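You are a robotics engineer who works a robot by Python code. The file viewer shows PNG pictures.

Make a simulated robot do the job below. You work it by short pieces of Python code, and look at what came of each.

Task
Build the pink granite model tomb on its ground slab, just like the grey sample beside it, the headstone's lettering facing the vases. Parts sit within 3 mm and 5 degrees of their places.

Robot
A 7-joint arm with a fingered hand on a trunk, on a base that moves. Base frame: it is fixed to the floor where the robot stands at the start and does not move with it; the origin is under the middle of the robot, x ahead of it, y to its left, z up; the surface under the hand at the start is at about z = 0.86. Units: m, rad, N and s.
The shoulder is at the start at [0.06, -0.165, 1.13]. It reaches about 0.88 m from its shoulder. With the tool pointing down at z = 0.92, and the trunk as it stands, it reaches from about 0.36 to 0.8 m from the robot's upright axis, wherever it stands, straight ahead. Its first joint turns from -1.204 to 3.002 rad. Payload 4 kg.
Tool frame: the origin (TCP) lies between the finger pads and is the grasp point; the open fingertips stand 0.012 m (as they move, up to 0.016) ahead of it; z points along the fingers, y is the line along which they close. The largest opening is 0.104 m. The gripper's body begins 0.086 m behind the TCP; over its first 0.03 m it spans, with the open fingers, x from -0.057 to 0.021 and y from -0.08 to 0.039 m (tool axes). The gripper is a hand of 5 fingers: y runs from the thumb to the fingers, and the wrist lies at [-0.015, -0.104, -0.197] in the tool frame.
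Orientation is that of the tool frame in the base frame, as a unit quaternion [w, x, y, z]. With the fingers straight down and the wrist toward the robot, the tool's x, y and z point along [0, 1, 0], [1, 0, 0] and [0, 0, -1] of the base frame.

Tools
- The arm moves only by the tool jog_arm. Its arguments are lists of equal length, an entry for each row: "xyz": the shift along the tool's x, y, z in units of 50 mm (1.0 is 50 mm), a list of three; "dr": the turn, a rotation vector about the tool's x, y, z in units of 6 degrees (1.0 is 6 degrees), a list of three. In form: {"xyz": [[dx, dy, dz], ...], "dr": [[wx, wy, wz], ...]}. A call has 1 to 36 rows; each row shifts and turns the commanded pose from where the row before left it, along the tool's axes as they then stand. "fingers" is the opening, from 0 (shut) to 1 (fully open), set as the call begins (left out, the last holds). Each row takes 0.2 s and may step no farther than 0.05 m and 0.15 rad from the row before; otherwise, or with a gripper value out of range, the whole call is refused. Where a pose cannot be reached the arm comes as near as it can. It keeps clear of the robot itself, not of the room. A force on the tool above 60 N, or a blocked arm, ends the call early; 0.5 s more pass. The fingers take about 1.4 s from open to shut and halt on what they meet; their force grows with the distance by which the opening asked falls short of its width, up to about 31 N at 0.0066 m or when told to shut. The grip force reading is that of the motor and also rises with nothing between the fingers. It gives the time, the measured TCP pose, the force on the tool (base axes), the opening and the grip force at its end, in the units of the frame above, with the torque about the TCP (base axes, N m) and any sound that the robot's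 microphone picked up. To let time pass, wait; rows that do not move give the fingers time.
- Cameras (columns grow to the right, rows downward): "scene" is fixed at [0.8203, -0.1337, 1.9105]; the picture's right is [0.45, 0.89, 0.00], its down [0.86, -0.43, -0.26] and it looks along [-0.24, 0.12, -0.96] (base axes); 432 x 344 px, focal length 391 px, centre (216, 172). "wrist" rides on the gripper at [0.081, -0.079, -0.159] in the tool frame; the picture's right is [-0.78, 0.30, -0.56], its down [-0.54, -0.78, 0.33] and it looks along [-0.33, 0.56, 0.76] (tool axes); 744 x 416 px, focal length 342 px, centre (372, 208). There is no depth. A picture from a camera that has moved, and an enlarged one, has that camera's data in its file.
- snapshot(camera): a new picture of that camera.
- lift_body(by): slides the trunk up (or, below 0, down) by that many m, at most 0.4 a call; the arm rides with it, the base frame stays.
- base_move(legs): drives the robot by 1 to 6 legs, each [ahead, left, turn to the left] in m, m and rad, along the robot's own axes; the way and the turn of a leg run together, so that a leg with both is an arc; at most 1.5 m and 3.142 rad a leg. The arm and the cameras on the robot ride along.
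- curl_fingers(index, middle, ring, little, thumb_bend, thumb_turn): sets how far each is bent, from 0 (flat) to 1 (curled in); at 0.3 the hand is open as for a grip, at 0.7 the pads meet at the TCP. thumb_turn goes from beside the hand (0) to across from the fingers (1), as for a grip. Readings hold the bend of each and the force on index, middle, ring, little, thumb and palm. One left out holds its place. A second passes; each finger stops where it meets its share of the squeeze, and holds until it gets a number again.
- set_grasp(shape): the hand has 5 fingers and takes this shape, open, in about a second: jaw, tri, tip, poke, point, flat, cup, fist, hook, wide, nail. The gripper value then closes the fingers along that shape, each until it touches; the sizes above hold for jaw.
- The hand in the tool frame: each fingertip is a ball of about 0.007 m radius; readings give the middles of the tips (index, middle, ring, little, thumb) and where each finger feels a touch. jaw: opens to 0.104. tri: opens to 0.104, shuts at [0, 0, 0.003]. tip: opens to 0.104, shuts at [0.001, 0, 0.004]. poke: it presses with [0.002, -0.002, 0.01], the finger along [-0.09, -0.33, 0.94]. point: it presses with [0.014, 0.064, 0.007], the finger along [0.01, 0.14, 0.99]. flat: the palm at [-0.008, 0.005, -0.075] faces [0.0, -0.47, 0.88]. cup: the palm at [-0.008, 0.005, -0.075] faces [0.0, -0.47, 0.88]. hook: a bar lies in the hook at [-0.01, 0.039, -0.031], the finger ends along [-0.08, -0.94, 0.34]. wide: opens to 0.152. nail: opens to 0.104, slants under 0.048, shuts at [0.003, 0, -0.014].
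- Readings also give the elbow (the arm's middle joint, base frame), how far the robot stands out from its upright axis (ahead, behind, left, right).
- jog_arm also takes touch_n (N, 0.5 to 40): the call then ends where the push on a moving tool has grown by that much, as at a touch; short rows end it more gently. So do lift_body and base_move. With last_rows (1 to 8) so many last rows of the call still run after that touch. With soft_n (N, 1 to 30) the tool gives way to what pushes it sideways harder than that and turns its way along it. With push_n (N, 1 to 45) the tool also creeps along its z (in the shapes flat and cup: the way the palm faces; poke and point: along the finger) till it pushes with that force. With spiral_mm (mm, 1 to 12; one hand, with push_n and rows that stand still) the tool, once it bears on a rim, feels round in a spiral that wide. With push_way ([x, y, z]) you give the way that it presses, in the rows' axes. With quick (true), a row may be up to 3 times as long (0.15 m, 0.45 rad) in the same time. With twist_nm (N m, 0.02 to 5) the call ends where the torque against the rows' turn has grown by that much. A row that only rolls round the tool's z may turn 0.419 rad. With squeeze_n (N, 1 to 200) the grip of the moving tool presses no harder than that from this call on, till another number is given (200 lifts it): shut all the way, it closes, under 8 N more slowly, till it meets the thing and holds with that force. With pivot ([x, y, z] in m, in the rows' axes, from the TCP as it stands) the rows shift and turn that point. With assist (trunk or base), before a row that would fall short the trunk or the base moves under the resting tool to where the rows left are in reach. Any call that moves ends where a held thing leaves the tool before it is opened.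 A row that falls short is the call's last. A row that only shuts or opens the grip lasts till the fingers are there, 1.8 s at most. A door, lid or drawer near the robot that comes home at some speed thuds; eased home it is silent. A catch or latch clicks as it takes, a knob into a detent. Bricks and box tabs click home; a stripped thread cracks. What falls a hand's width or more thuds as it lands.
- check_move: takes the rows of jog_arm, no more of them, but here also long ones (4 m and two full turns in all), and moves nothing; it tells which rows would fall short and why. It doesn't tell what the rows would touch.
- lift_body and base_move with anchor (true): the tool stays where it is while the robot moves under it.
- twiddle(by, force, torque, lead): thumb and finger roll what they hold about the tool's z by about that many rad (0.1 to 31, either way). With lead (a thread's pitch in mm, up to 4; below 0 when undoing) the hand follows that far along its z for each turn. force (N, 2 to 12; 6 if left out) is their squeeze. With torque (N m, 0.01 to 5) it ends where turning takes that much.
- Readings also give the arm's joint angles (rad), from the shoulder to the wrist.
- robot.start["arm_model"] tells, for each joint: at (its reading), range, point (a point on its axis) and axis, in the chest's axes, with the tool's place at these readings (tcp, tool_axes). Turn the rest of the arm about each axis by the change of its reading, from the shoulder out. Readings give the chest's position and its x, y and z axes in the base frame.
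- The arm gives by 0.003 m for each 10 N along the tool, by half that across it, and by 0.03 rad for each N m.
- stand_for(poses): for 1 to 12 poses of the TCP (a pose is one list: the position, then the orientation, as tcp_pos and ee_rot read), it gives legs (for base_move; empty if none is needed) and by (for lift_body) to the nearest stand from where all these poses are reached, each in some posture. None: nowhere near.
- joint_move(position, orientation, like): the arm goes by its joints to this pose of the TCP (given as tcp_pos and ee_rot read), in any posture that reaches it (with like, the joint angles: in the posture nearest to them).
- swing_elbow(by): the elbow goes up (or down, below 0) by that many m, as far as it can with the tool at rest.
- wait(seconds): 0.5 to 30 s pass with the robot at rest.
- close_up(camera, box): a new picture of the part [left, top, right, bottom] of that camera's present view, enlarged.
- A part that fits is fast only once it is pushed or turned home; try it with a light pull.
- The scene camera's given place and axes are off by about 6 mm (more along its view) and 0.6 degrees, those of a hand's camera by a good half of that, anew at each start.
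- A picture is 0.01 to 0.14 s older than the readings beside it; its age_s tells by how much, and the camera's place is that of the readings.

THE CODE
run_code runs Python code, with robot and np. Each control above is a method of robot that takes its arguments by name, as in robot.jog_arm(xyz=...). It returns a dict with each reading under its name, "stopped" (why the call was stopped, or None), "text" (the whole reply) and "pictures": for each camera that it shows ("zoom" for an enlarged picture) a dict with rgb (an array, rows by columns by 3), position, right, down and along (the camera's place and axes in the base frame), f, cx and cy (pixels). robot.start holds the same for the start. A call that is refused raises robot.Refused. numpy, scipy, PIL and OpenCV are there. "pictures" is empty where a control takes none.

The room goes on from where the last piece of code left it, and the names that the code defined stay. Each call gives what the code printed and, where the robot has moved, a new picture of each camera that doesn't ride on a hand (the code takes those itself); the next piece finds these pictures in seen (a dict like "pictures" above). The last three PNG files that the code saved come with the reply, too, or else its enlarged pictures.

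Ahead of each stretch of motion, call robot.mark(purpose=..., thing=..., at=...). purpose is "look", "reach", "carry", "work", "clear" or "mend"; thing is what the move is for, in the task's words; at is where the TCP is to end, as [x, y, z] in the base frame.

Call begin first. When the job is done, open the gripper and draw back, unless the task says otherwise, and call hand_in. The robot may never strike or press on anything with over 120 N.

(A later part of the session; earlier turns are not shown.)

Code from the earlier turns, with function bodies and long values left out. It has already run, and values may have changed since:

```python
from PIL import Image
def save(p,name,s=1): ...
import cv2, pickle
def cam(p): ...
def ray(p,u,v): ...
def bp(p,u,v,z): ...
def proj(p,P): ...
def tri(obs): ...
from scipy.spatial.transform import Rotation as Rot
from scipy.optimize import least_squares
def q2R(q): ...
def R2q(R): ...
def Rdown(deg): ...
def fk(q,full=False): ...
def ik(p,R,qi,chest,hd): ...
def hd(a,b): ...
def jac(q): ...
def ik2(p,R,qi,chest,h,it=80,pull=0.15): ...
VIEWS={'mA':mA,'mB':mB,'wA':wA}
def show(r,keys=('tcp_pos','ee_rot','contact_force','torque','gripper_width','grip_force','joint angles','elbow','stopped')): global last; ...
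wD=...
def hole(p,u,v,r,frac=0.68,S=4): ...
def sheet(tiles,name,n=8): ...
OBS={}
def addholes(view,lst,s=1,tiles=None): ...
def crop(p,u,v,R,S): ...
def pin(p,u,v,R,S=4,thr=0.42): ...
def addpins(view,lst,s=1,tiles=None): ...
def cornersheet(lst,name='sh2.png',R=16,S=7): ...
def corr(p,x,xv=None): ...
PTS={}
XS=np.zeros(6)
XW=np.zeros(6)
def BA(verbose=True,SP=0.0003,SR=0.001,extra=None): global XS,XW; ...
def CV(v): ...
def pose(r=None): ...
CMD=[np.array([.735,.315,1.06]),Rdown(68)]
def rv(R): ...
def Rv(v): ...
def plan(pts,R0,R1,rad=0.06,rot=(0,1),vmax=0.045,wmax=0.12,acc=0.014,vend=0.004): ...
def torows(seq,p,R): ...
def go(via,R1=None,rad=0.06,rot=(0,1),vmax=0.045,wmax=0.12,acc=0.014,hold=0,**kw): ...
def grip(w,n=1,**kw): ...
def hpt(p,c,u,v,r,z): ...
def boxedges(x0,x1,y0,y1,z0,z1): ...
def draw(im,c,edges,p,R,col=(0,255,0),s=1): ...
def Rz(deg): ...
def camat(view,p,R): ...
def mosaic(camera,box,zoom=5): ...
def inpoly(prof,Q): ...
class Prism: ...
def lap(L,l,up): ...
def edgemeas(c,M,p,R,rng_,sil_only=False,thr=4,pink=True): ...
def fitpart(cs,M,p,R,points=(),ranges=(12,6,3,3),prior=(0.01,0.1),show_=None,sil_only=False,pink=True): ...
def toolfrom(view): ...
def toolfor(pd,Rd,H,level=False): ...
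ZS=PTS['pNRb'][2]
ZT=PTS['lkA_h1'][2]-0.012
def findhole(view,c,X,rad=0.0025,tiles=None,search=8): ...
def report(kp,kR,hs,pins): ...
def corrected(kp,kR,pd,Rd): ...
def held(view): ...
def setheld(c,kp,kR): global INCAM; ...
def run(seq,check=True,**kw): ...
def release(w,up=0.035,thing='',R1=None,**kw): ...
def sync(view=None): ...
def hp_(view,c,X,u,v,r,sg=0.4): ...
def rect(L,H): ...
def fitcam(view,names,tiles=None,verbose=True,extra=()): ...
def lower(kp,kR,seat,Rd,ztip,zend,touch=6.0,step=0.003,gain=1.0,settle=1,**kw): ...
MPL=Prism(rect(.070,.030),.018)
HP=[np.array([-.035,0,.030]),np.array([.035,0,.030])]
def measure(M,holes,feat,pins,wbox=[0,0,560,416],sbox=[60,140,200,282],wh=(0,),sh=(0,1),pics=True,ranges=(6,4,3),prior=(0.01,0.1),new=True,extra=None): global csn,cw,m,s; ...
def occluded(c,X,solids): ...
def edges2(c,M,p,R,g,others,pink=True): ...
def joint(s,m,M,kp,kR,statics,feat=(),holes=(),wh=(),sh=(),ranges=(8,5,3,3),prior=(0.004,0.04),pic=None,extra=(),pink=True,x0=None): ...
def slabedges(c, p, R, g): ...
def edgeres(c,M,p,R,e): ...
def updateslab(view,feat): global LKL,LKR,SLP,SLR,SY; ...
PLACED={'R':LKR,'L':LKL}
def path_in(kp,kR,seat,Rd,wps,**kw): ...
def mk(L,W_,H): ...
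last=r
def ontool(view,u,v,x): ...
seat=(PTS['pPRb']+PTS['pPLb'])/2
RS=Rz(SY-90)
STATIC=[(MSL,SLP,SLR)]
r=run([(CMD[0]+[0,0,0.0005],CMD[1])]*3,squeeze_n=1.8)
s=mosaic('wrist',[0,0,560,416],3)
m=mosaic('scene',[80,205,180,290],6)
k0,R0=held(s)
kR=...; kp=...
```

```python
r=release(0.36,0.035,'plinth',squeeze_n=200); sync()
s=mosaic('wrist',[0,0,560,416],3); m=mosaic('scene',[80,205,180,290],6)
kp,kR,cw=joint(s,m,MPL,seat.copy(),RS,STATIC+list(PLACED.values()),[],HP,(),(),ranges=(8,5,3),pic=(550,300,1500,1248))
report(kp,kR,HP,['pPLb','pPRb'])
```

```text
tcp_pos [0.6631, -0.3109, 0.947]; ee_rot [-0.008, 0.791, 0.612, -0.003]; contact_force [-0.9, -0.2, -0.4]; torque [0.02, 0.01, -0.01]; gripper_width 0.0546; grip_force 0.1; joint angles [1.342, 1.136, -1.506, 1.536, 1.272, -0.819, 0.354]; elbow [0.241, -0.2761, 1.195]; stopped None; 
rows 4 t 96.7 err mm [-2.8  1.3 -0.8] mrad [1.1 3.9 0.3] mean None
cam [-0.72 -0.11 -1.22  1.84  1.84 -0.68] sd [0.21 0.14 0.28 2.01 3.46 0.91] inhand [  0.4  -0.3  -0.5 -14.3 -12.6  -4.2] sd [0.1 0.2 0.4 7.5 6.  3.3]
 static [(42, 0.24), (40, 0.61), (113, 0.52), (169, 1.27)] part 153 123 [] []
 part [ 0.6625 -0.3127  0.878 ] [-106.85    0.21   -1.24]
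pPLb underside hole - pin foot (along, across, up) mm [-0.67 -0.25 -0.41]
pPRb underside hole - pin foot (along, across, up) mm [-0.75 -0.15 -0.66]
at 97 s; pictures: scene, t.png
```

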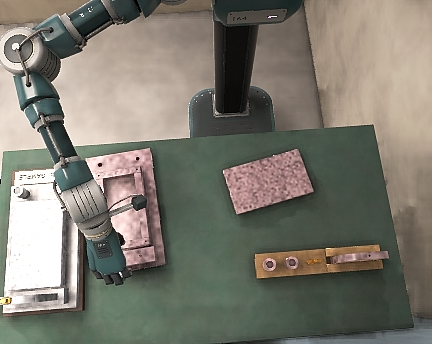

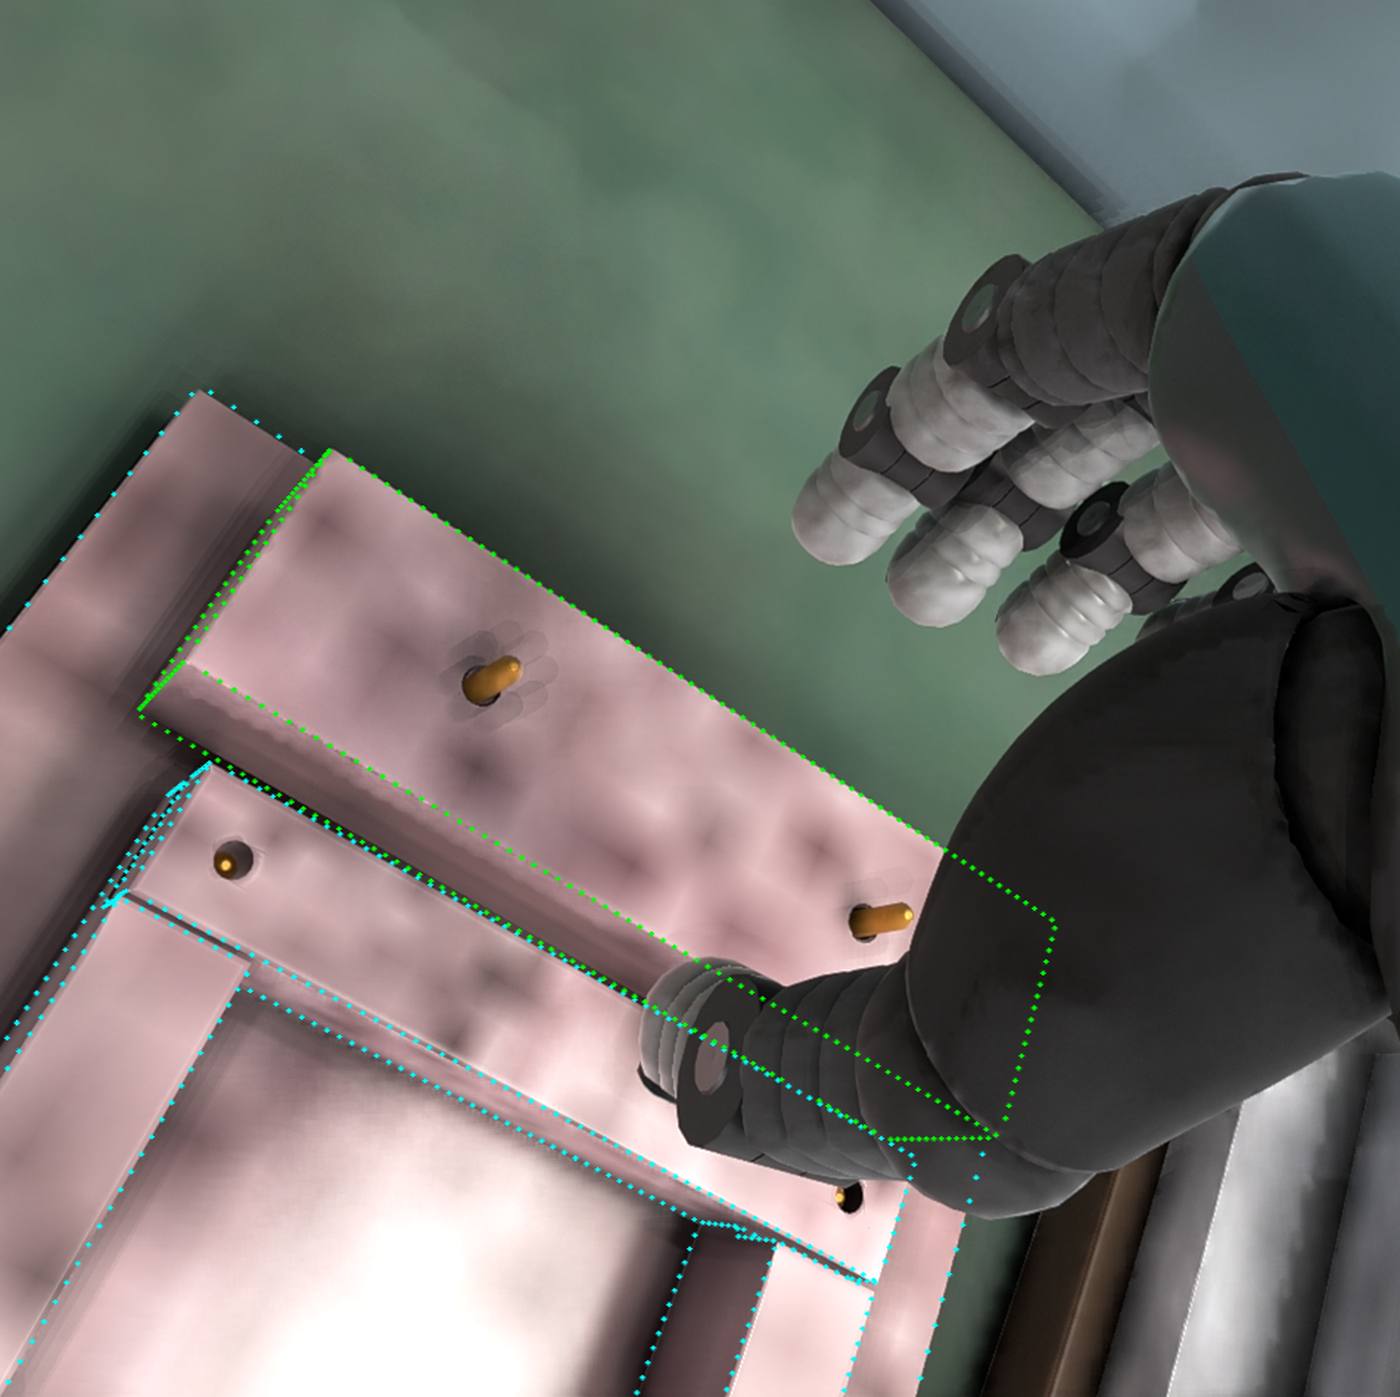

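```python
PLACED['P']=(MPL,np.r_[kp[:2],ZS],RS)
ycv=79.87; Rg=Rdown(ycv-90+1.0); tgt=np.array([0.6417,0.1045,0])+0.002*Rg[:,0]; tgt[2]=ZT+0.006
robot.mark(purpose='reach',thing='cover slab',at=tgt.tolist())
r=go([np.r_[CMD[0][:2]+[0,0.05],0.96],tgt+[0,0,0.085]-0.01*Rg[:,0],tgt+[0,0,0.028]],Rg,rad=[0.03,0.05],rot=(0.1,0.85),acc=0.012,fingers=0.93)
print(r['fingertips'],r['bend'])
s=mosaic('wrist',[0,0,560,416],3); VIEWS['wL']=s; c=corr(s,XW); im=s['rgb'].copy()
draw(im,c,mk(.108,.063,.014).edges,np.array([0.6417,0.1045,ZT+0.006]),Rz(ycv)); Image.fromarray(im).save('t.png')
m3=mosaic('scene',[80,140,222,282],6); save(m3,'t2.png',1.0); updateslab(m3,['vh1'])
```

```text
tcp_pos [0.6447, 0.1064, 0.8955]; ee_rot [-0.001, 0.762, 0.647, 0.002]; contact_force [0.3, -0.4, -0.4]; torque [0.01, 0.02, 0.02]; gripper_width 0.143; grip_force 0.1; joint angles [1.199, 0.508, -1.662, 2.14, 0.503, -1.442, 1.482]; elbow [0.4225, -0.1909, 1.1182]; stopped None; 
rows 14 t 100.7 err mm [ 2.7 -0.1 -1. ] mrad [ 4.1 -1.7 -3.5] mean None
[[0.006, 0.0774, -0.0109], [-0.0109, 0.0772, -0.0085], [-0.028, 0.0785, -0.012], [-0.0452, 0.0739, -0.0326], [0.0, -0.0789, -0.0103]] [0.19, 0.19, 0.17, 0.05, 0.0, 1.0]
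slab shift mm, mrad [-0.01 -0.02 -0.05] 84 [[-0.1, -0.1]]
at 101 s; pictures: scene, t.png, t2.png
```

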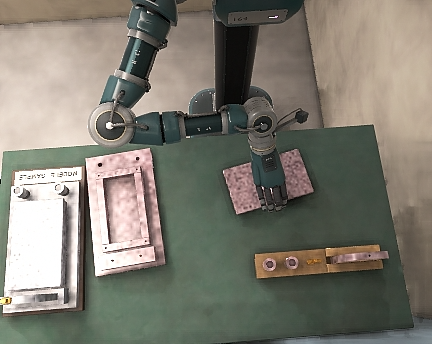

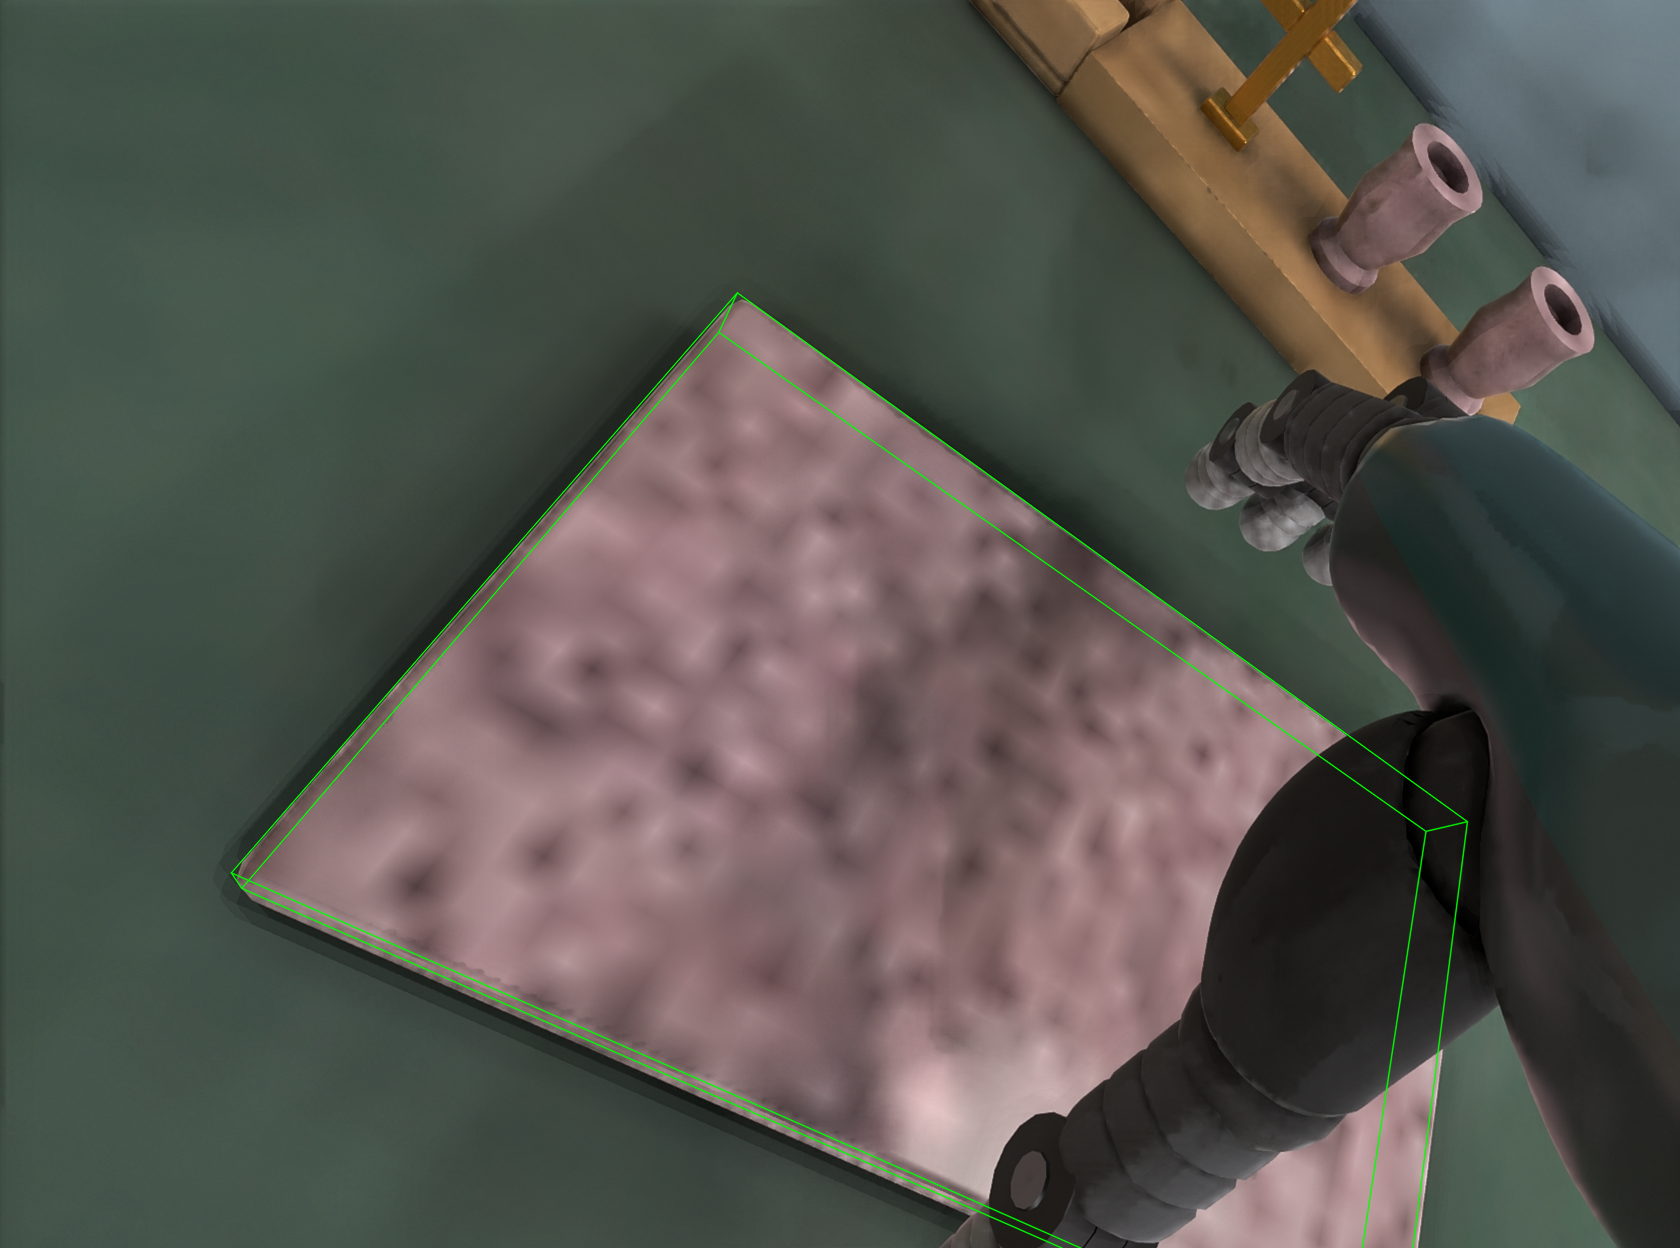

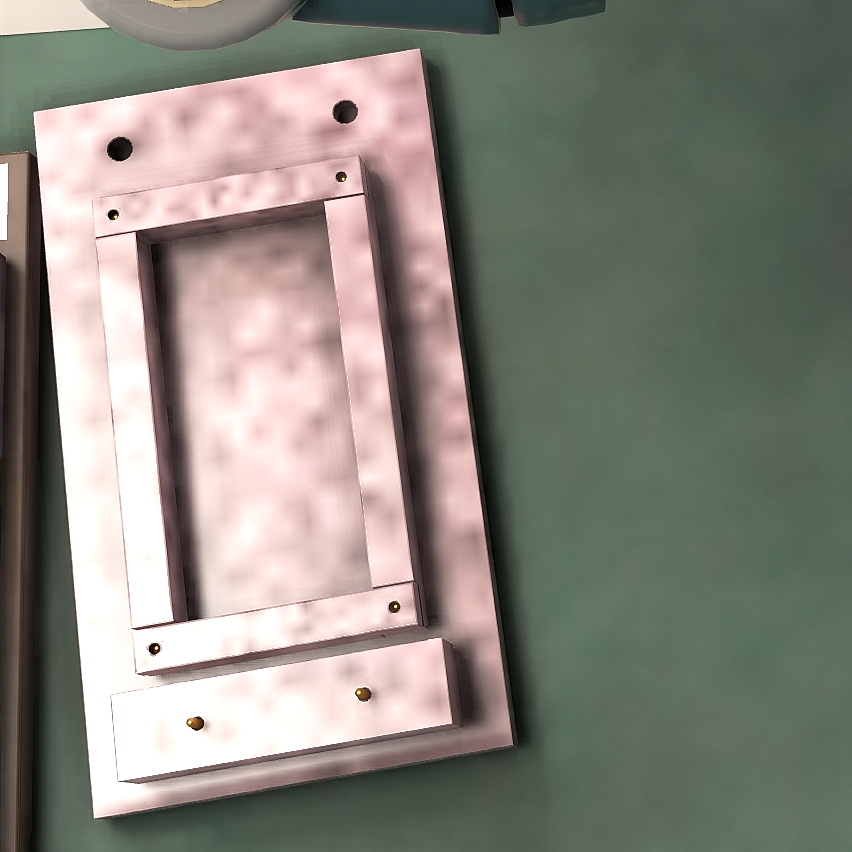

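```python
T=[]; addholes('wL',[('v1',1563,309,22),('v2',1447,166,22)],1,T); sheet(T,'sh.png')
cL,ob=corr(VIEWS['wL'],XW),None
def f(x):
    c=corr(VIEWS['wL'],XW,x); return np.r_[x[:3]/0.0007,x[3:]/0.002,(proj(c,PTS['v1'])-OBS[('wL','v1')][:2])/1,(proj(c,PTS['v2'])-OBS[('wL','v2')][:2])/1]
xL=least_squares(f,np.zeros(6),x_scale=.001).x; print(xL*1000,f(xL)[6:]); cL=corr(VIEWS['wL'],XW,xL)
cs=[CV('mB'),CV('wA'),CV('wH'),CV('wB'),CV('wC'),cL]
x=np.array([0.6417,0.1045,np.radians(79.87),.108,.063,ZT+0.006,ZT+0.020,0.0015])
for g in (12,6,4):
    M=mk(x[3]-0.0005,x[4]-0.0005,x[6]-x[5]); p_=np.r_[x[:2],x[5]]; R_=Rz(np.degrees(x[2]))
    E=[edgemeas(c,M,p_,R_,g,True,thr=8) for c in cs]
    Un=(M.P-[0,0,(x[6]-x[5])/2])/[x[3]-0.0005,x[4]-0.0005,(x[6]-x[5])/2]
    def f(x,rep=False):
        res=[[(x[7]-0.0015)/0.002]]; r_=x[7]
        for c,e in zip(cs,E):
            i=e[:,0].astype(int); k=np.abs(M.T[i][:,2])<0.5; e=e[k]; i=i[k]
            X=(Un[i]*[x[3]-r_,x[4]-r_,(x[6]-x[5])/2-r_])@Rz(np.degrees(x[2])).T+[x[0],x[1],(x[5]+x[6])/2]
            d=X-c['position']; t=M.T[i]@Rz(np.degrees(x[2])).T; n=np.cross(d,t); n/=np.linalg.norm(n,axis=1)[:,None]
            out=(M.N1[i]+M.N2[i])@Rz(np.degrees(x[2])).T; n*=np.sign((n*out).sum(1))[:,None]
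            rr=((proj(c,X+n*r_)-e[:,1:3])*e[:,3:5]).sum(1); res.append(rr/1.0)
            if rep: print(len(rr),np.percentile(np.abs(rr),[50,90]).round(2))
        return np.concatenate(res)
    sol=least_squares(f,x,x_scale=.001,loss='cauchy'); x=sol.x
f(x,True); print(x[:2],np.degrees(x[2]),'half L,W',x[3:5],'under,top',x[5:7]-ZT,'r',x[7]); CVX=x.copy()
```

```text
wL v1 1562.4 309.1 [24.  58.4]
wL v2 1447.5 166.7 [25.6 61.1]
[ 0.6008  0.9996 -0.0316 -0.1304  0.1567  2.0021] [-0.2243 -0.1382 -0.2191 -0.402 ]
170 [0.14 0.31]
90 [0.14 0.48]
89 [1.48 1.66]
23 [0.22 0.58]
30 [0.21 0.37]
113 [0.21 0.54]
[0.6416 0.1048] 79.82141554986883 half L,W [0.109  0.0641] under,top [0.0075 0.0226] r 0.005397336198992397
at 101 s; pictures: sh.png
```

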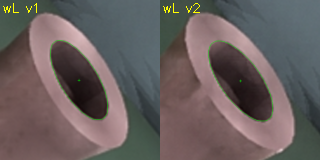

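```python
def truetool(view,x):
    p_,R_=toolfrom(view); Q=Rv(x[3:6]); return p_+x[:3],Q@R_
tp,tR=truetool(VIEWS['wL'],xL); print(tp,pose()[0],CMD[0])
CMD[0],CMD[1]=tp,Rv(rv(tR@CMD[1].T)*0.7)@CMD[1]
cvc=np.r_[CVX[:2],0]; ycv=np.degrees(CVX[2]); R0_=Rdown(ycv-90+0.5); Rg=R0_@Rv([np.radians(2),0,0])
tgt=cvc+0.002*R0_[:,0]-0.0068*R0_[:,1]; tgt[2]=0.8675
seq=[(np.r_[tgt[:2]*0.7+CMD[0][:2]*0.3,CMD[0][2]-0.003],Rv(rv(Rg@CMD[1].T)*0.6)@CMD[1])]+[(np.r_[tgt[:2],z],Rg) for z in(0.888,0.883,0.878,0.873,0.8695,0.8675)]
r=run(seq,fingers=1.0,touch_n=4); print(r['fingertips'],r['finger forces'])
s=mosaic('wrist',[0,50,560,416],3); c=corr(s,XW); im=s['rgb'].copy()
MCV=Prism([(-.1075,0),(.1075,0),(.109,.0015),(.109,.0115),(.1065,.0145),(-.1065,.0145),(-.109,.0115),(-.109,.0015)],.063,step=0.004)
draw(im,c,mk(.109,.064,.014).edges,np.r_[cvc[:2],ZT+0.007],Rz(ycv)); Image.fromarray(im).save('t.png')
```

```text
[0.6446 0.1063 0.8949] [0.6447 0.1064 0.8955] [0.642  0.1065 0.8965]
tcp_pos [0.637, 0.1066, 0.8647]; ee_rot [-0.01, 0.763, 0.647, -0.011]; contact_force [0.9, -0.4, -0.4]; torque [0.0, 0.03, 0.01]; gripper_width 0.1515; grip_force 0.0; joint angles [1.148, 0.508, -1.688, 2.108, 0.469, -1.417, 1.48]; elbow [0.4162, -0.184, 1.1016]; stopped None; 
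rows 7 t 102.5 err mm [ 1.8 -1.3 -2.8] mrad [-4.7 -4.7  4.8] mean None
[[0.0061, 0.0826, -0.0146], [-0.0113, 0.0834, -0.0135], [-0.0279, 0.0833, -0.0176], [-0.0446, 0.077, -0.0363], [0.0001, -0.085, -0.0149]] [0.0, 0.1, 0.0, 0.0, 0.0, 0.0]
at 103 s; pictures: scene, t.png
```

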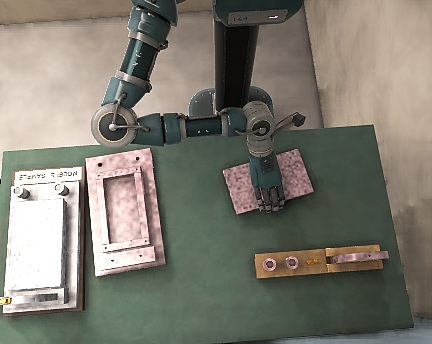

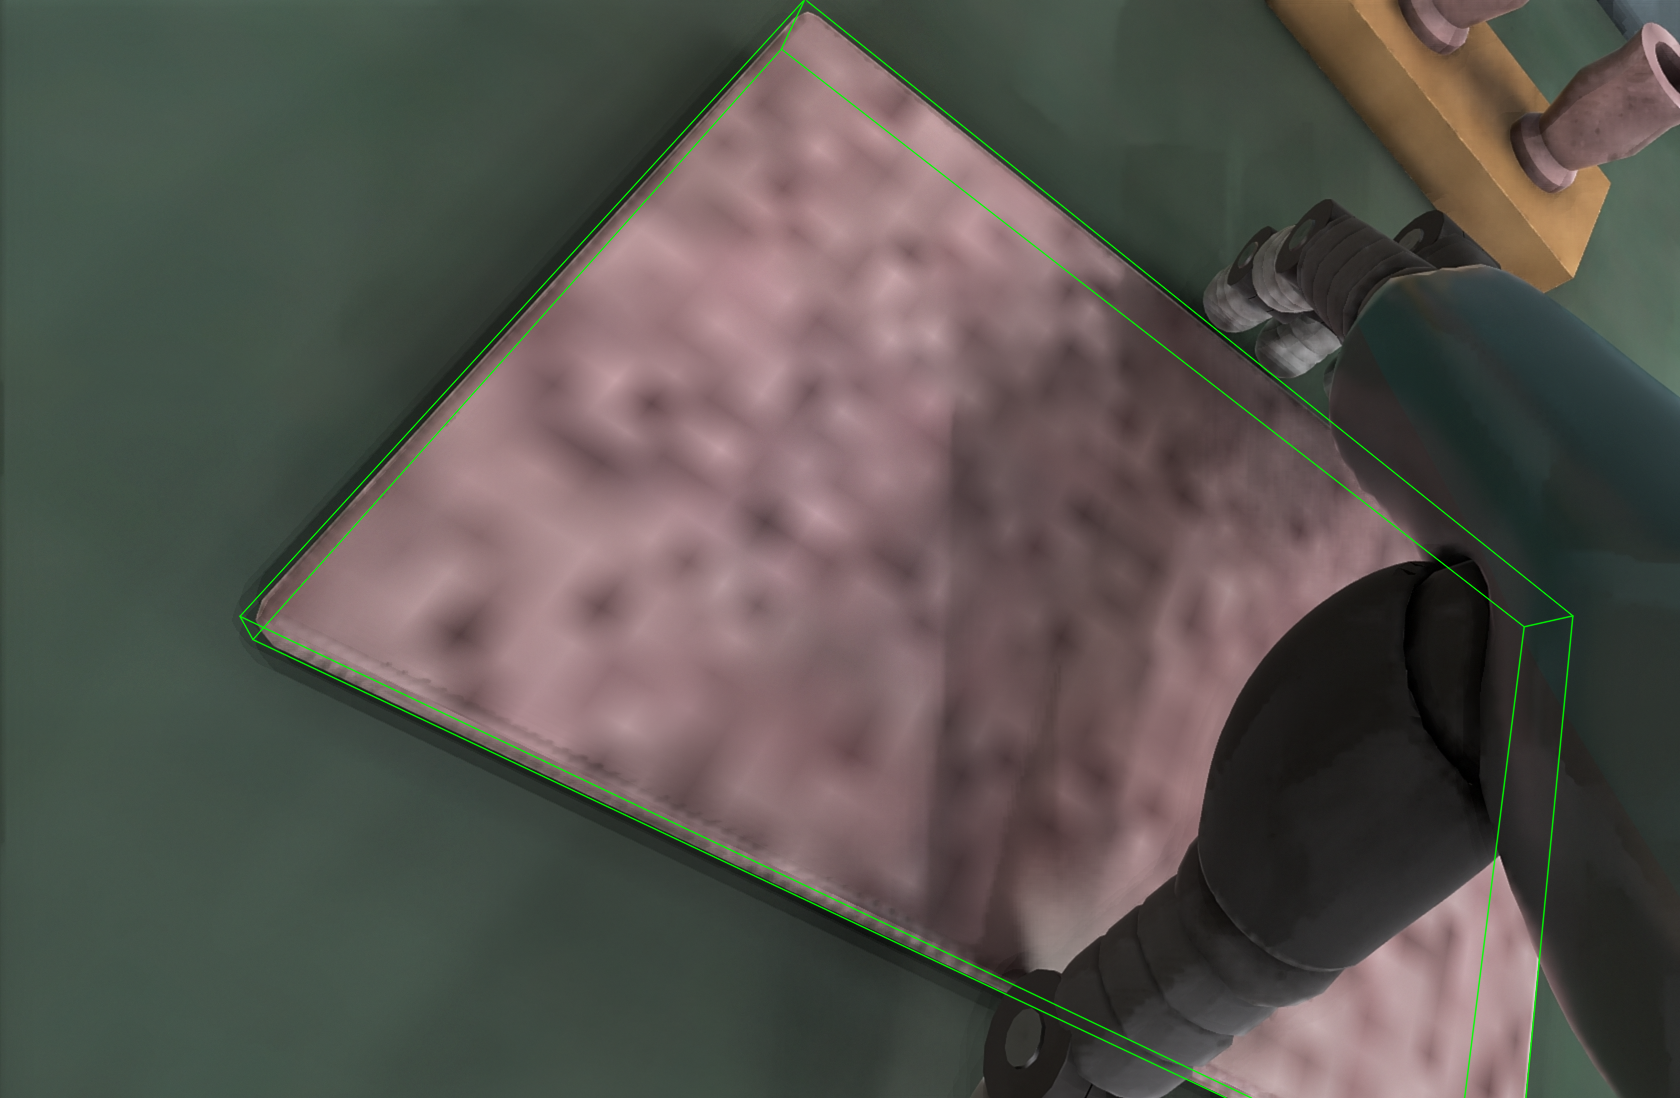

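```python
def coverfit(cs,p,R,ranges=(12,6,4),prior=(0.004,0.02),others=(),verbose=True):
    # rounded plate; origin at the middle of the plate's underside
    L,W_,H,r_=CVX[3],CVX[4],CVX[6]-CVX[5],CVX[7]
    M=mk(L-0.0008,W_-0.0008,H-0.001); Un=(M.P-[0,0,(H-0.001)/2])/[L-0.0008,W_-0.0008,(H-0.001)/2]
    p0,R0=p.copy(),R.copy(); x=np.zeros(6)
    for g in ranges:
        E=[]
        for c in cs:
            e=edgemeas(c,M,p+R@[0,0,0.0005],R,g,True,thr=5); i=e[:,0].astype(int); E.append(e[(np.abs(M.T[i][:,2])<0.5)&(np.minimum(np.abs(Un[i][:,0]),np.abs(Un[i][:,1]))<0.9)])
        def f(x,rep=False):
            pp=p0+x[:3]; RR=Rv(x[3:])@R0; res=[x[:3]/prior[0],x[3:]/prior[1]]
            for c,e in zip(cs,E):
                i=e[:,0].astype(int); X=(Un[i]*[L-r_,W_-r_,H/2-r_]+[0,0,H/2])@RR.T+pp
                n=np.cross(X-c['position'],M.T[i]@RR.T); n/=np.linalg.norm(n,axis=1)[:,None]; n*=np.sign((n*((M.N1[i]+M.N2[i])@RR.T)).sum(1))[:,None]
                rr=((proj(c,X+n*r_)-e[:,1:3])*e[:,3:5]).sum(1); res.append(rr*e[:,5]/1.2)
                if rep: print('  n',len(rr),np.percentile(np.abs(rr),[50,80]).round(2),end='')
            return np.concatenate(res)
        sol=least_squares(f,x,x_scale=.001,loss='cauchy'); x=sol.x; p=p0+x[:3]; R=Rv(x[3:])@R0
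    if verbose: f(x,True); print(' cover',p,Rot.from_matrix(R).as_euler('ZYX',degrees=True).round(2),'sd',(np.sqrt(np.diag(np.linalg.inv(sol.jac.T@sol.jac)))*1000).round(2))
    return p,R
CV0=(np.r_[CVX[:2],CVX[5]],Rz(ycv+180))
def coverintool(view,guess):
    c=corr(view,XW); kp,kR=coverfit([c],*guess); tp,tR=toolfrom(view); setheld(c,kp,kR); H=(tR.T@(kp-tp),tR.T@kR)
    print('in tool',H[0],(rv(H[1]@np.diag([-1,1,-1]))*180/np.pi).round(2)); return H
H=coverintool(s,CV0)
Rtrue=CV0[1]@H[1].T; ptrue=CV0[0]-Rtrue@H[0]; print('true tcp',ptrue,'want',tgt)
want=cvc+0.002*R0_[:,0]-0.0095*R0_[:,1]; want[2]=0.8665
d=want-ptrue; print(d)
r=run([(CMD[0]+d*0.6,CMD[1]),(CMD[0]+d,CMD[1])],touch_n=3)
r=grip(0.108/0.152,2); print(r['touch'],r['bend'])
s=mosaic('wrist',[0,50,560,416],3); H=coverintool(s,CV0); save(s,'t.png',0.8)
```

```text
n 54 [0.05 0.16] cover [0.6406 0.1042 0.8746] [-100.27   -0.16    0.07] sd [ 0.32  0.37  1.22 19.28  8.69  2.08]
in tool [-0.0012  0.0055 -0.008 ] [-1.79  0.14  0.85]
true tcp [0.6361 0.1069 0.8622] want [0.6352 0.1079 0.8675]
[-0.0036  0.0015  0.0043]
tcp_pos [0.632, 0.109, 0.8687]; ee_rot [-0.01, 0.763, 0.647, -0.011]; contact_force [-0.5, -0.1, 0.4]; torque [0.0, -0.03, 0.02]; gripper_width 0.1515; grip_force 0.0; joint angles [1.147, 0.508, -1.686, 2.124, 0.468, -1.433, 1.485]; elbow [0.4162, -0.184, 1.1016]; stopped None; 
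rows 2 t 103.3 err mm [ 0.3 -0.4 -3.1] mrad [-4.7 -4.7  4.8] mean None
tcp_pos [0.6339, 0.1084, 0.8732]; ee_rot [-0.007, 0.762, 0.647, -0.007]; contact_force [5.3, -0.8, 7.6]; gripper_width 0.1242; grip_force 30.7; finger forces [19.8, 9.9, 3.0, 0.1, 27.3, 0.0]; fingertips [[0.0055, 0.0736, -0.0056], [-0.0107, 0.0723, -0.0031], [-0.0282, 0.072, -0.0074], [-0.0429, 0.0576, -0.0194], [0.0003, -0.0663, -0.0022]]; stopped None; 
[[0.0076, 0.0678, -0.0097], [-0.0105, 0.0672, -0.0029], [-0.0288, 0.0666, -0.0091], None, [0.0014, -0.0597, -0.0072]] [0.21, 0.23, 0.22, 0.29, 0.0, 0.99]
  n 41 [0.08 0.61] cover [0.6365 0.1025 0.883 ] [-100.61    6.09   -0.73] sd [ 0.37  0.09  0.94 13.64 11.68  2.2 ]
in tool [-0.0043  0.0044 -0.0108] [-0.47  6.36  1.27]
at 105 s; pictures: scene, t.png
```

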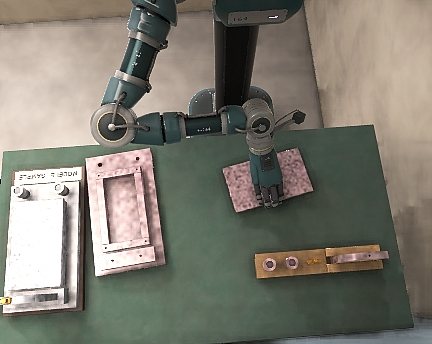

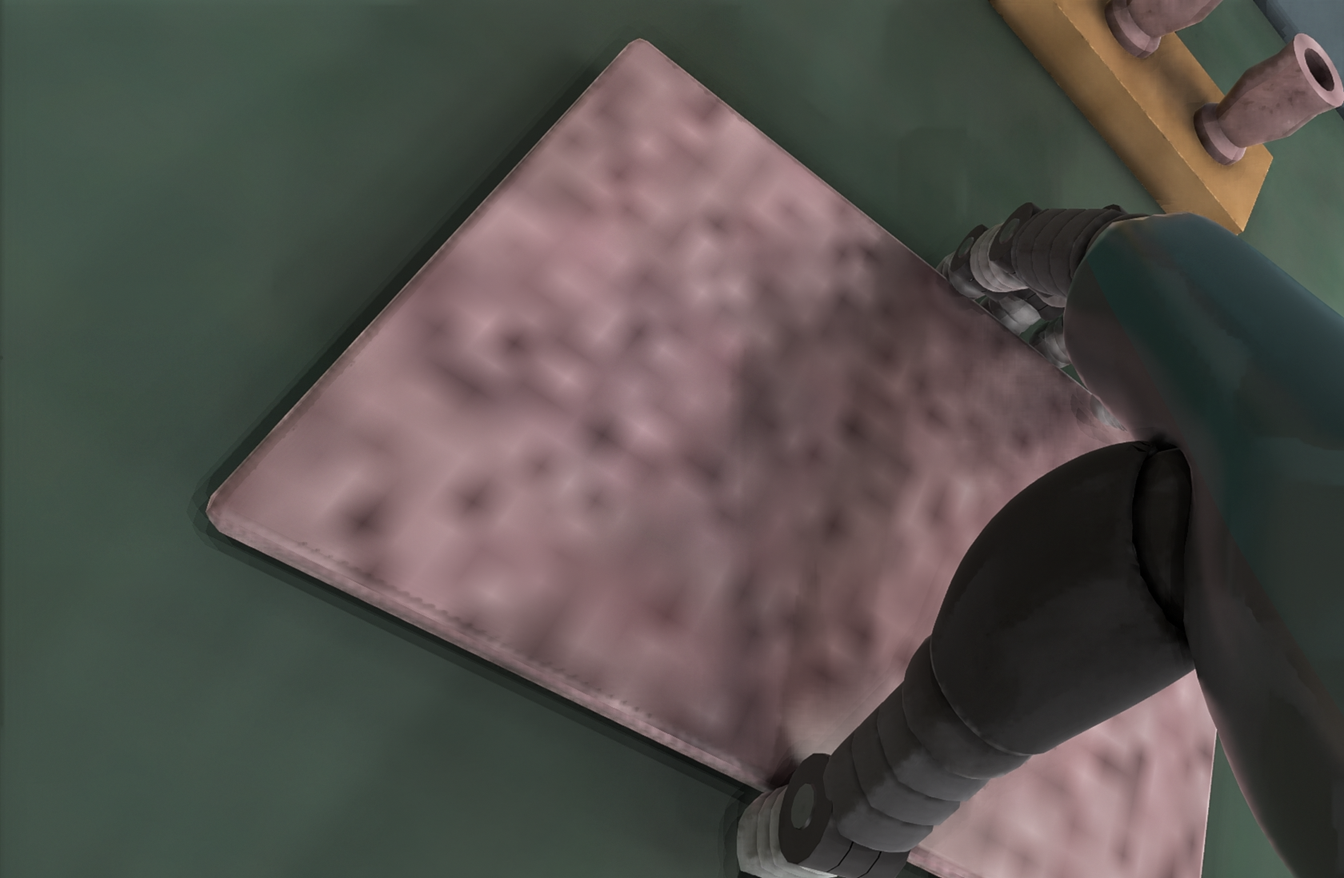

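```python
seatC=np.r_[np.mean([PTS[n][:2] for n in('pNRb','pNLb','pFRb','pFLb')],0),ZS+0.024]
robot.mark(purpose='carry',thing='cover slab',at=seatC.tolist())
r=run([(CMD[0]+[0,0,z],CMD[1]) for z in(0.003,0.007,0.012,0.017,0.020,0.020,0.020)]); print(r['finger forces'],r['fingertips'],r['touch'])
s=mosaic('wrist',[0,50,560,416],3); m=mosaic('scene',[210,135,330,230],6); save(s,'t.png',0.8); save(m,'t2.png',1.3)
kp,kR=coverfit([corr(s,XW),corr(m,XS)],CV0[0]+[-0.003,0,0.008],CV0[1],ranges=(20,12,6,4),prior=(0.01,0.03))
```

```text
tcp_pos [0.6363, 0.1092, 0.8936]; ee_rot [-0.007, 0.765, 0.644, -0.007]; contact_force [-0.3, -0.7, -0.6]; torque [0.0, 0.0, -0.01]; gripper_width 0.1084; grip_force 0.1; joint angles [1.19, 0.504, -1.656, 2.15, 0.52, -1.466, 1.484]; elbow [0.4199, -0.1876, 1.1144]; stopped stopped in row 7: the held thing left the tool; the commanded pose is now the measured one; 
rows 7 t 106.9 err mm [ 4.6 -0.2  1.8] mrad [ -4.2 -14.7  -2.4] mean [4.8, -0.76, 4.18]
Traceback (most recent call last):
  File "code71", line 4, in <module>
    r=run([(CMD[0]+[0,0,z],CMD[1]) for z in(0.003,0.007,0.012,0.017,0.020,0.020,0.020)]); print(r['finger forces'],r['fingertips'],r['touch'])
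                                                                                                                                   ~^^^^^^^^^
KeyError: 'touch'
at 107 s; pictures: scene
```

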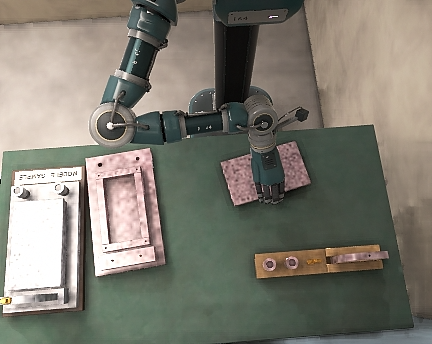

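```python
print(last['text'])
s=mosaic('wrist',[0,50,560,416],3); m=mosaic('scene',[205,125,330,225],6); save(s,'t.png',0.8); save(m,'t2.png',1.5)
```

```text
time_s: 106.9
tcp_pos: [0.6363, 0.1092, 0.8936]
ee_rot: [-0.007, 0.765, 0.644, -0.007]
contact_force: [-0.3, -0.7, -0.6]
mean force: [4.8, -0.76, 4.18]
torque: [0.0, 0.0, -0.01]
gripper_width: 0.1084
grip_force: 0.1
shape: wide
bend: [0.25, 0.27, 0.29, 0.31, 0.35, 0.98]
finger forces: [0.0, 0.0, 0.0, 0.0, 0.1, 0.0]
fingertips: [[0.0059, 0.0664, -0.0012], [-0.0111, 0.0647, 0.0019], [-0.0277, 0.0608, 0.0001], [-0.0437, 0.0563, -0.0193], [-0.0002, -0.062, 0.0014]]
joint angles: [1.19, 0.504, -1.656, 2.15, 0.52, -1.466, 1.484]
elbow: [0.4199, -0.1876, 1.1144]
joints allow a turn about the tool's z of: [1.571, -4.189]
trunk travel left (down, up): [-0.726, 0.184]
robot x, y, heading: [0.2276, 0.2376, -0.397]
stands out: [0.51, 0.24, 0.24, 0.376]
chest position: [0.2271, 0.2323, 1.2304]
chest axes: [[0.9215, -0.3884, -0.0026], [0.3884, 0.9215, 0.0017], [0.0017, -0.0025, 1.0]]
stopped in row 7: the held thing left the tool; the commanded pose is now the measured one
at 107 s; pictures: t.png, t2.png
```

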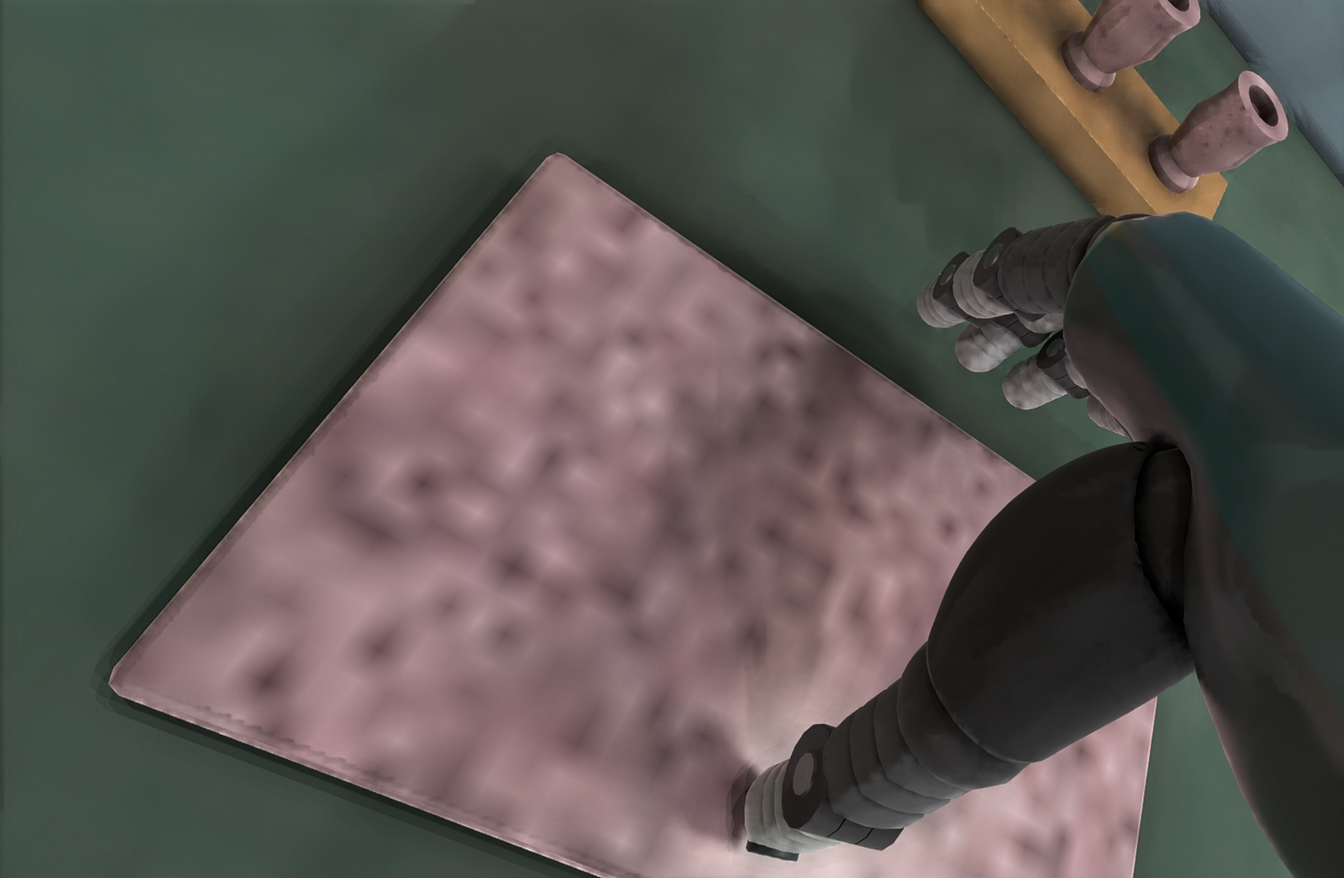

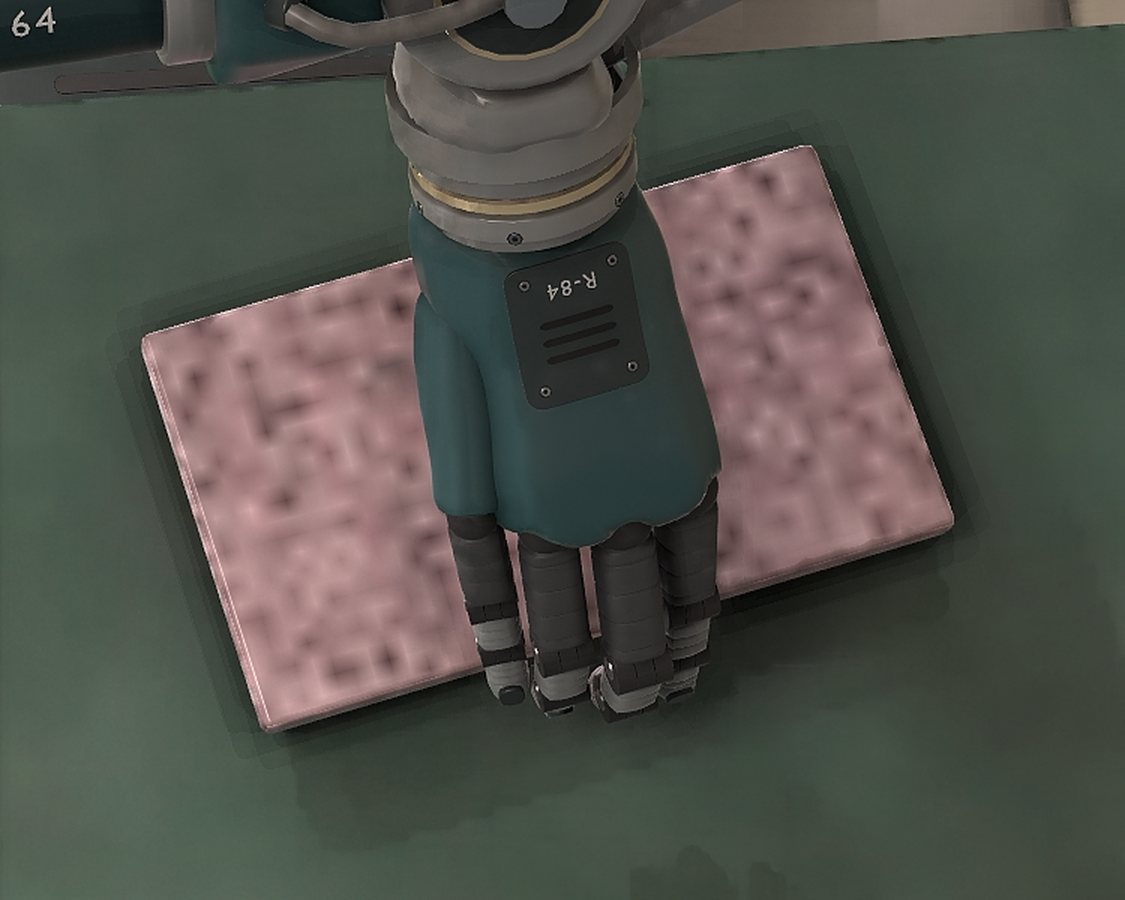

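```python
CMD[0],CMD[1]=pose()
print('thumb IP under load',ontool(s,803/.8,806/.8,0.010),'tip [0.0003,-0.0663,-0.0022]'); print('thumb IP free',ontool(s,805/.8,772/.8,0.010),'tip [-0.0002,-0.062,0.0014]')
print('index DIP under load',ontool(s,965/.8,248/.8,0.013),'tip [0.0055,0.0736,-0.0056]')
csn=corr(m,XS)
Q=np.array([bp(csn,u/1.5,v/1.5,ZT+0.021) for u,v in[(141,336),(265,727),(955,520),(815,143)]]); print(Q.mean(0),hd(Q[0],Q[3]))
def coverflat(cs,p,yaw):
    global CVX
    return coverfit(cs,np.r_[p[:2],CVX[5]],Rz(yaw),ranges=(12,6,4),prior=(np.array([0.01,0.01,0.0001]),np.array([0.0003,0.0003,0.05])))
cp,cR=coverflat([csn],Q.mean(0),hd(Q[0],Q[3])[0]+180)
cp2,cR2=coverflat([corr(s,XW)],cp,hd(Q[0],Q[3])[0]+180)
```

```text
thumb IP under load [ 0.01   -0.0625 -0.027 ] tip [0.0003,-0.0663,-0.0022]
thumb IP free [ 0.01   -0.0572 -0.0237] tip [-0.0002,-0.062,0.0014]
index DIP under load [ 0.013   0.0721 -0.0198] tip [0.0055,0.0736,-0.0056]
[0.6187 0.1097 0.8835] (np.float64(80.0049121381754), np.float64(0.21728689299587203))
  n 122 [0.16 0.28] cover [0.6185 0.1097 0.87  ] [-99.89   0.    -0.  ] sd [0.08 0.08 0.11 0.3  0.3  1.05]
  n 47 [0.05 0.28] cover [0.6191 0.109  0.8702] [-99.95  -0.    -0.  ] sd [0.13 0.04 0.1  0.3  0.3  1.07]
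at 107 s; pictures: none, as the robot has not moved
```

```python
def thumbtile(view,tip,label):
    c=corr(view,XW); tp,tR=toolfrom(view); tip=np.array(tip); uv=proj(c,tp+tR@(tip+[0,0,-0.015]))
    pa,u0,v0=crop(view,uv[0],uv[1],130,2)
    P=lambda X: tuple(np.round((proj(c,tp+tR@X)-[u0,v0])*2).astype(int))
    for sl,col in((0,(0,255,0)),(15,(255,255,0)),(30,(255,0,0))):
        cv2.line(pa,P(tip),P(tip+[0,0.025*np.sin(np.radians(sl)),-0.025*np.cos(np.radians(sl))]),col,1)
        cv2.circle(pa,P(tip+[0.009,0.025*np.sin(np.radians(sl)),-0.025*np.cos(np.radians(sl))]),4,col,1)
    X=tp+tR@tip; cv2.circle(pa,P(tip),int(2*0.007*c['f']/((X-c['position'])@c['along'])),(0,255,0),1)
    return (label,pa)
sheet([thumbtile(s,[-0.0002,-0.062,0.0014],'108 now'),thumbtile(wD,[-0.0002,-0.0597,0.002],'jaw open'),thumbtile(VIEWS['wL'],[0,-0.0789,-0.0103],'143')],'sh.png',3)
```

```text
at 107 s; pictures: sh.png
```

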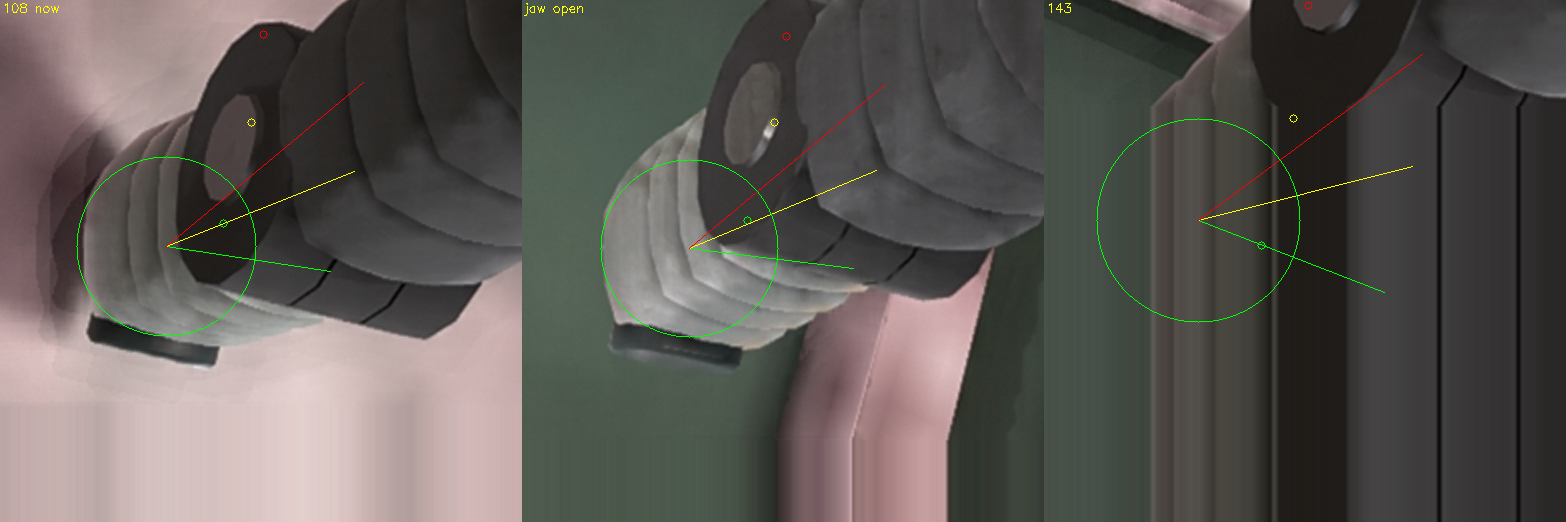

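```python
CV0=(np.r_[cp[:2],CVX[5]],cR); ycv=80.1; cvc=np.r_[cp[:2],0]
R0_=Rdown(ycv-90+0.8); Rg=R0_@Rv([np.radians(0.7),0,0])
tgt=cvc+0.002*R0_[:,0]-0.003*R0_[:,1]; tgt[2]=0.8625
robot.mark(purpose='mend',thing='cover slab',at=tgt.tolist())
p,R=pose(); tp,tR=toolfrom(s); CMD[0]=(p+tp)/2+np.r_[(cp-cp2)[:2]/2,0]; CMD[1]=Rv(rv(tR@R.T)/2)@R
a=CMD[0].copy(); Rm=lambda f: Rv(rv(Rg@CMD[1].T)*f)@CMD[1]
seq=[(np.r_[a[:2]+(tgt-a)[:2]*f,z],Rm(f)) for f,z in[(0.15,a[2]+0.001),(0.5,a[2]+0.001),(0.85,0.892),(1,0.887),(1,0.881),(1,0.875),(1,0.870),(1,0.866),(1,0.8635),(1,0.8625)]]
r=run(seq,fingers=0.94,touch_n=3); print(r['fingertips'],r['finger forces'])
s=mosaic('wrist',[0,50,560,416],3); c=corr(s,XW); tp,tR=toolfrom(s)
a_,b_=coverfit([c],*CV0,prior=(np.array([0.01,0.01,0.0015]),np.array([0.002,0.002,0.02])))
print('cover in tool',tR.T@(a_-tp),'cam-tool',tp)
```

```text
tcp_pos [0.6175, 0.1125, 0.8637]; ee_rot [-0.004, 0.761, 0.648, -0.005]; contact_force [-0.4, 0.0, -0.3]; torque [-0.02, 0.01, -0.01]; gripper_width 0.1441; grip_force 0.0; joint angles [1.117, 0.517, -1.707, 2.164, 0.407, -1.456, 1.513]; elbow [0.4101, -0.1825, 1.0948]; stopped None; 
rows 10 t 109.6 err mm [1.7 0.4 1.2] mrad [-2.3  0.7 -1.2] mean None
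[[0.006, 0.0779, -0.0107], [-0.0111, 0.0794, -0.0095], [-0.0287, 0.0788, -0.0126], [-0.0455, 0.075, -0.0344], [0.0008, -0.0783, -0.0104]] [0.0, 0.0, 0.0, 0.0, 0.5, 0.1]
  n 53 [0.04 0.11] cover [0.617  0.1094 0.8747] [-99.85  -0.    -0.  ] sd [0.07 0.06 0.31 2.   1.94 0.78]
cover in tool [-0.0033  0.0013 -0.0119] cam-tool [0.6161 0.1129 0.8627]
at 110 s; pictures: scene, 872_zoom.png, 873_zoom.png, 874_zoom.png
```

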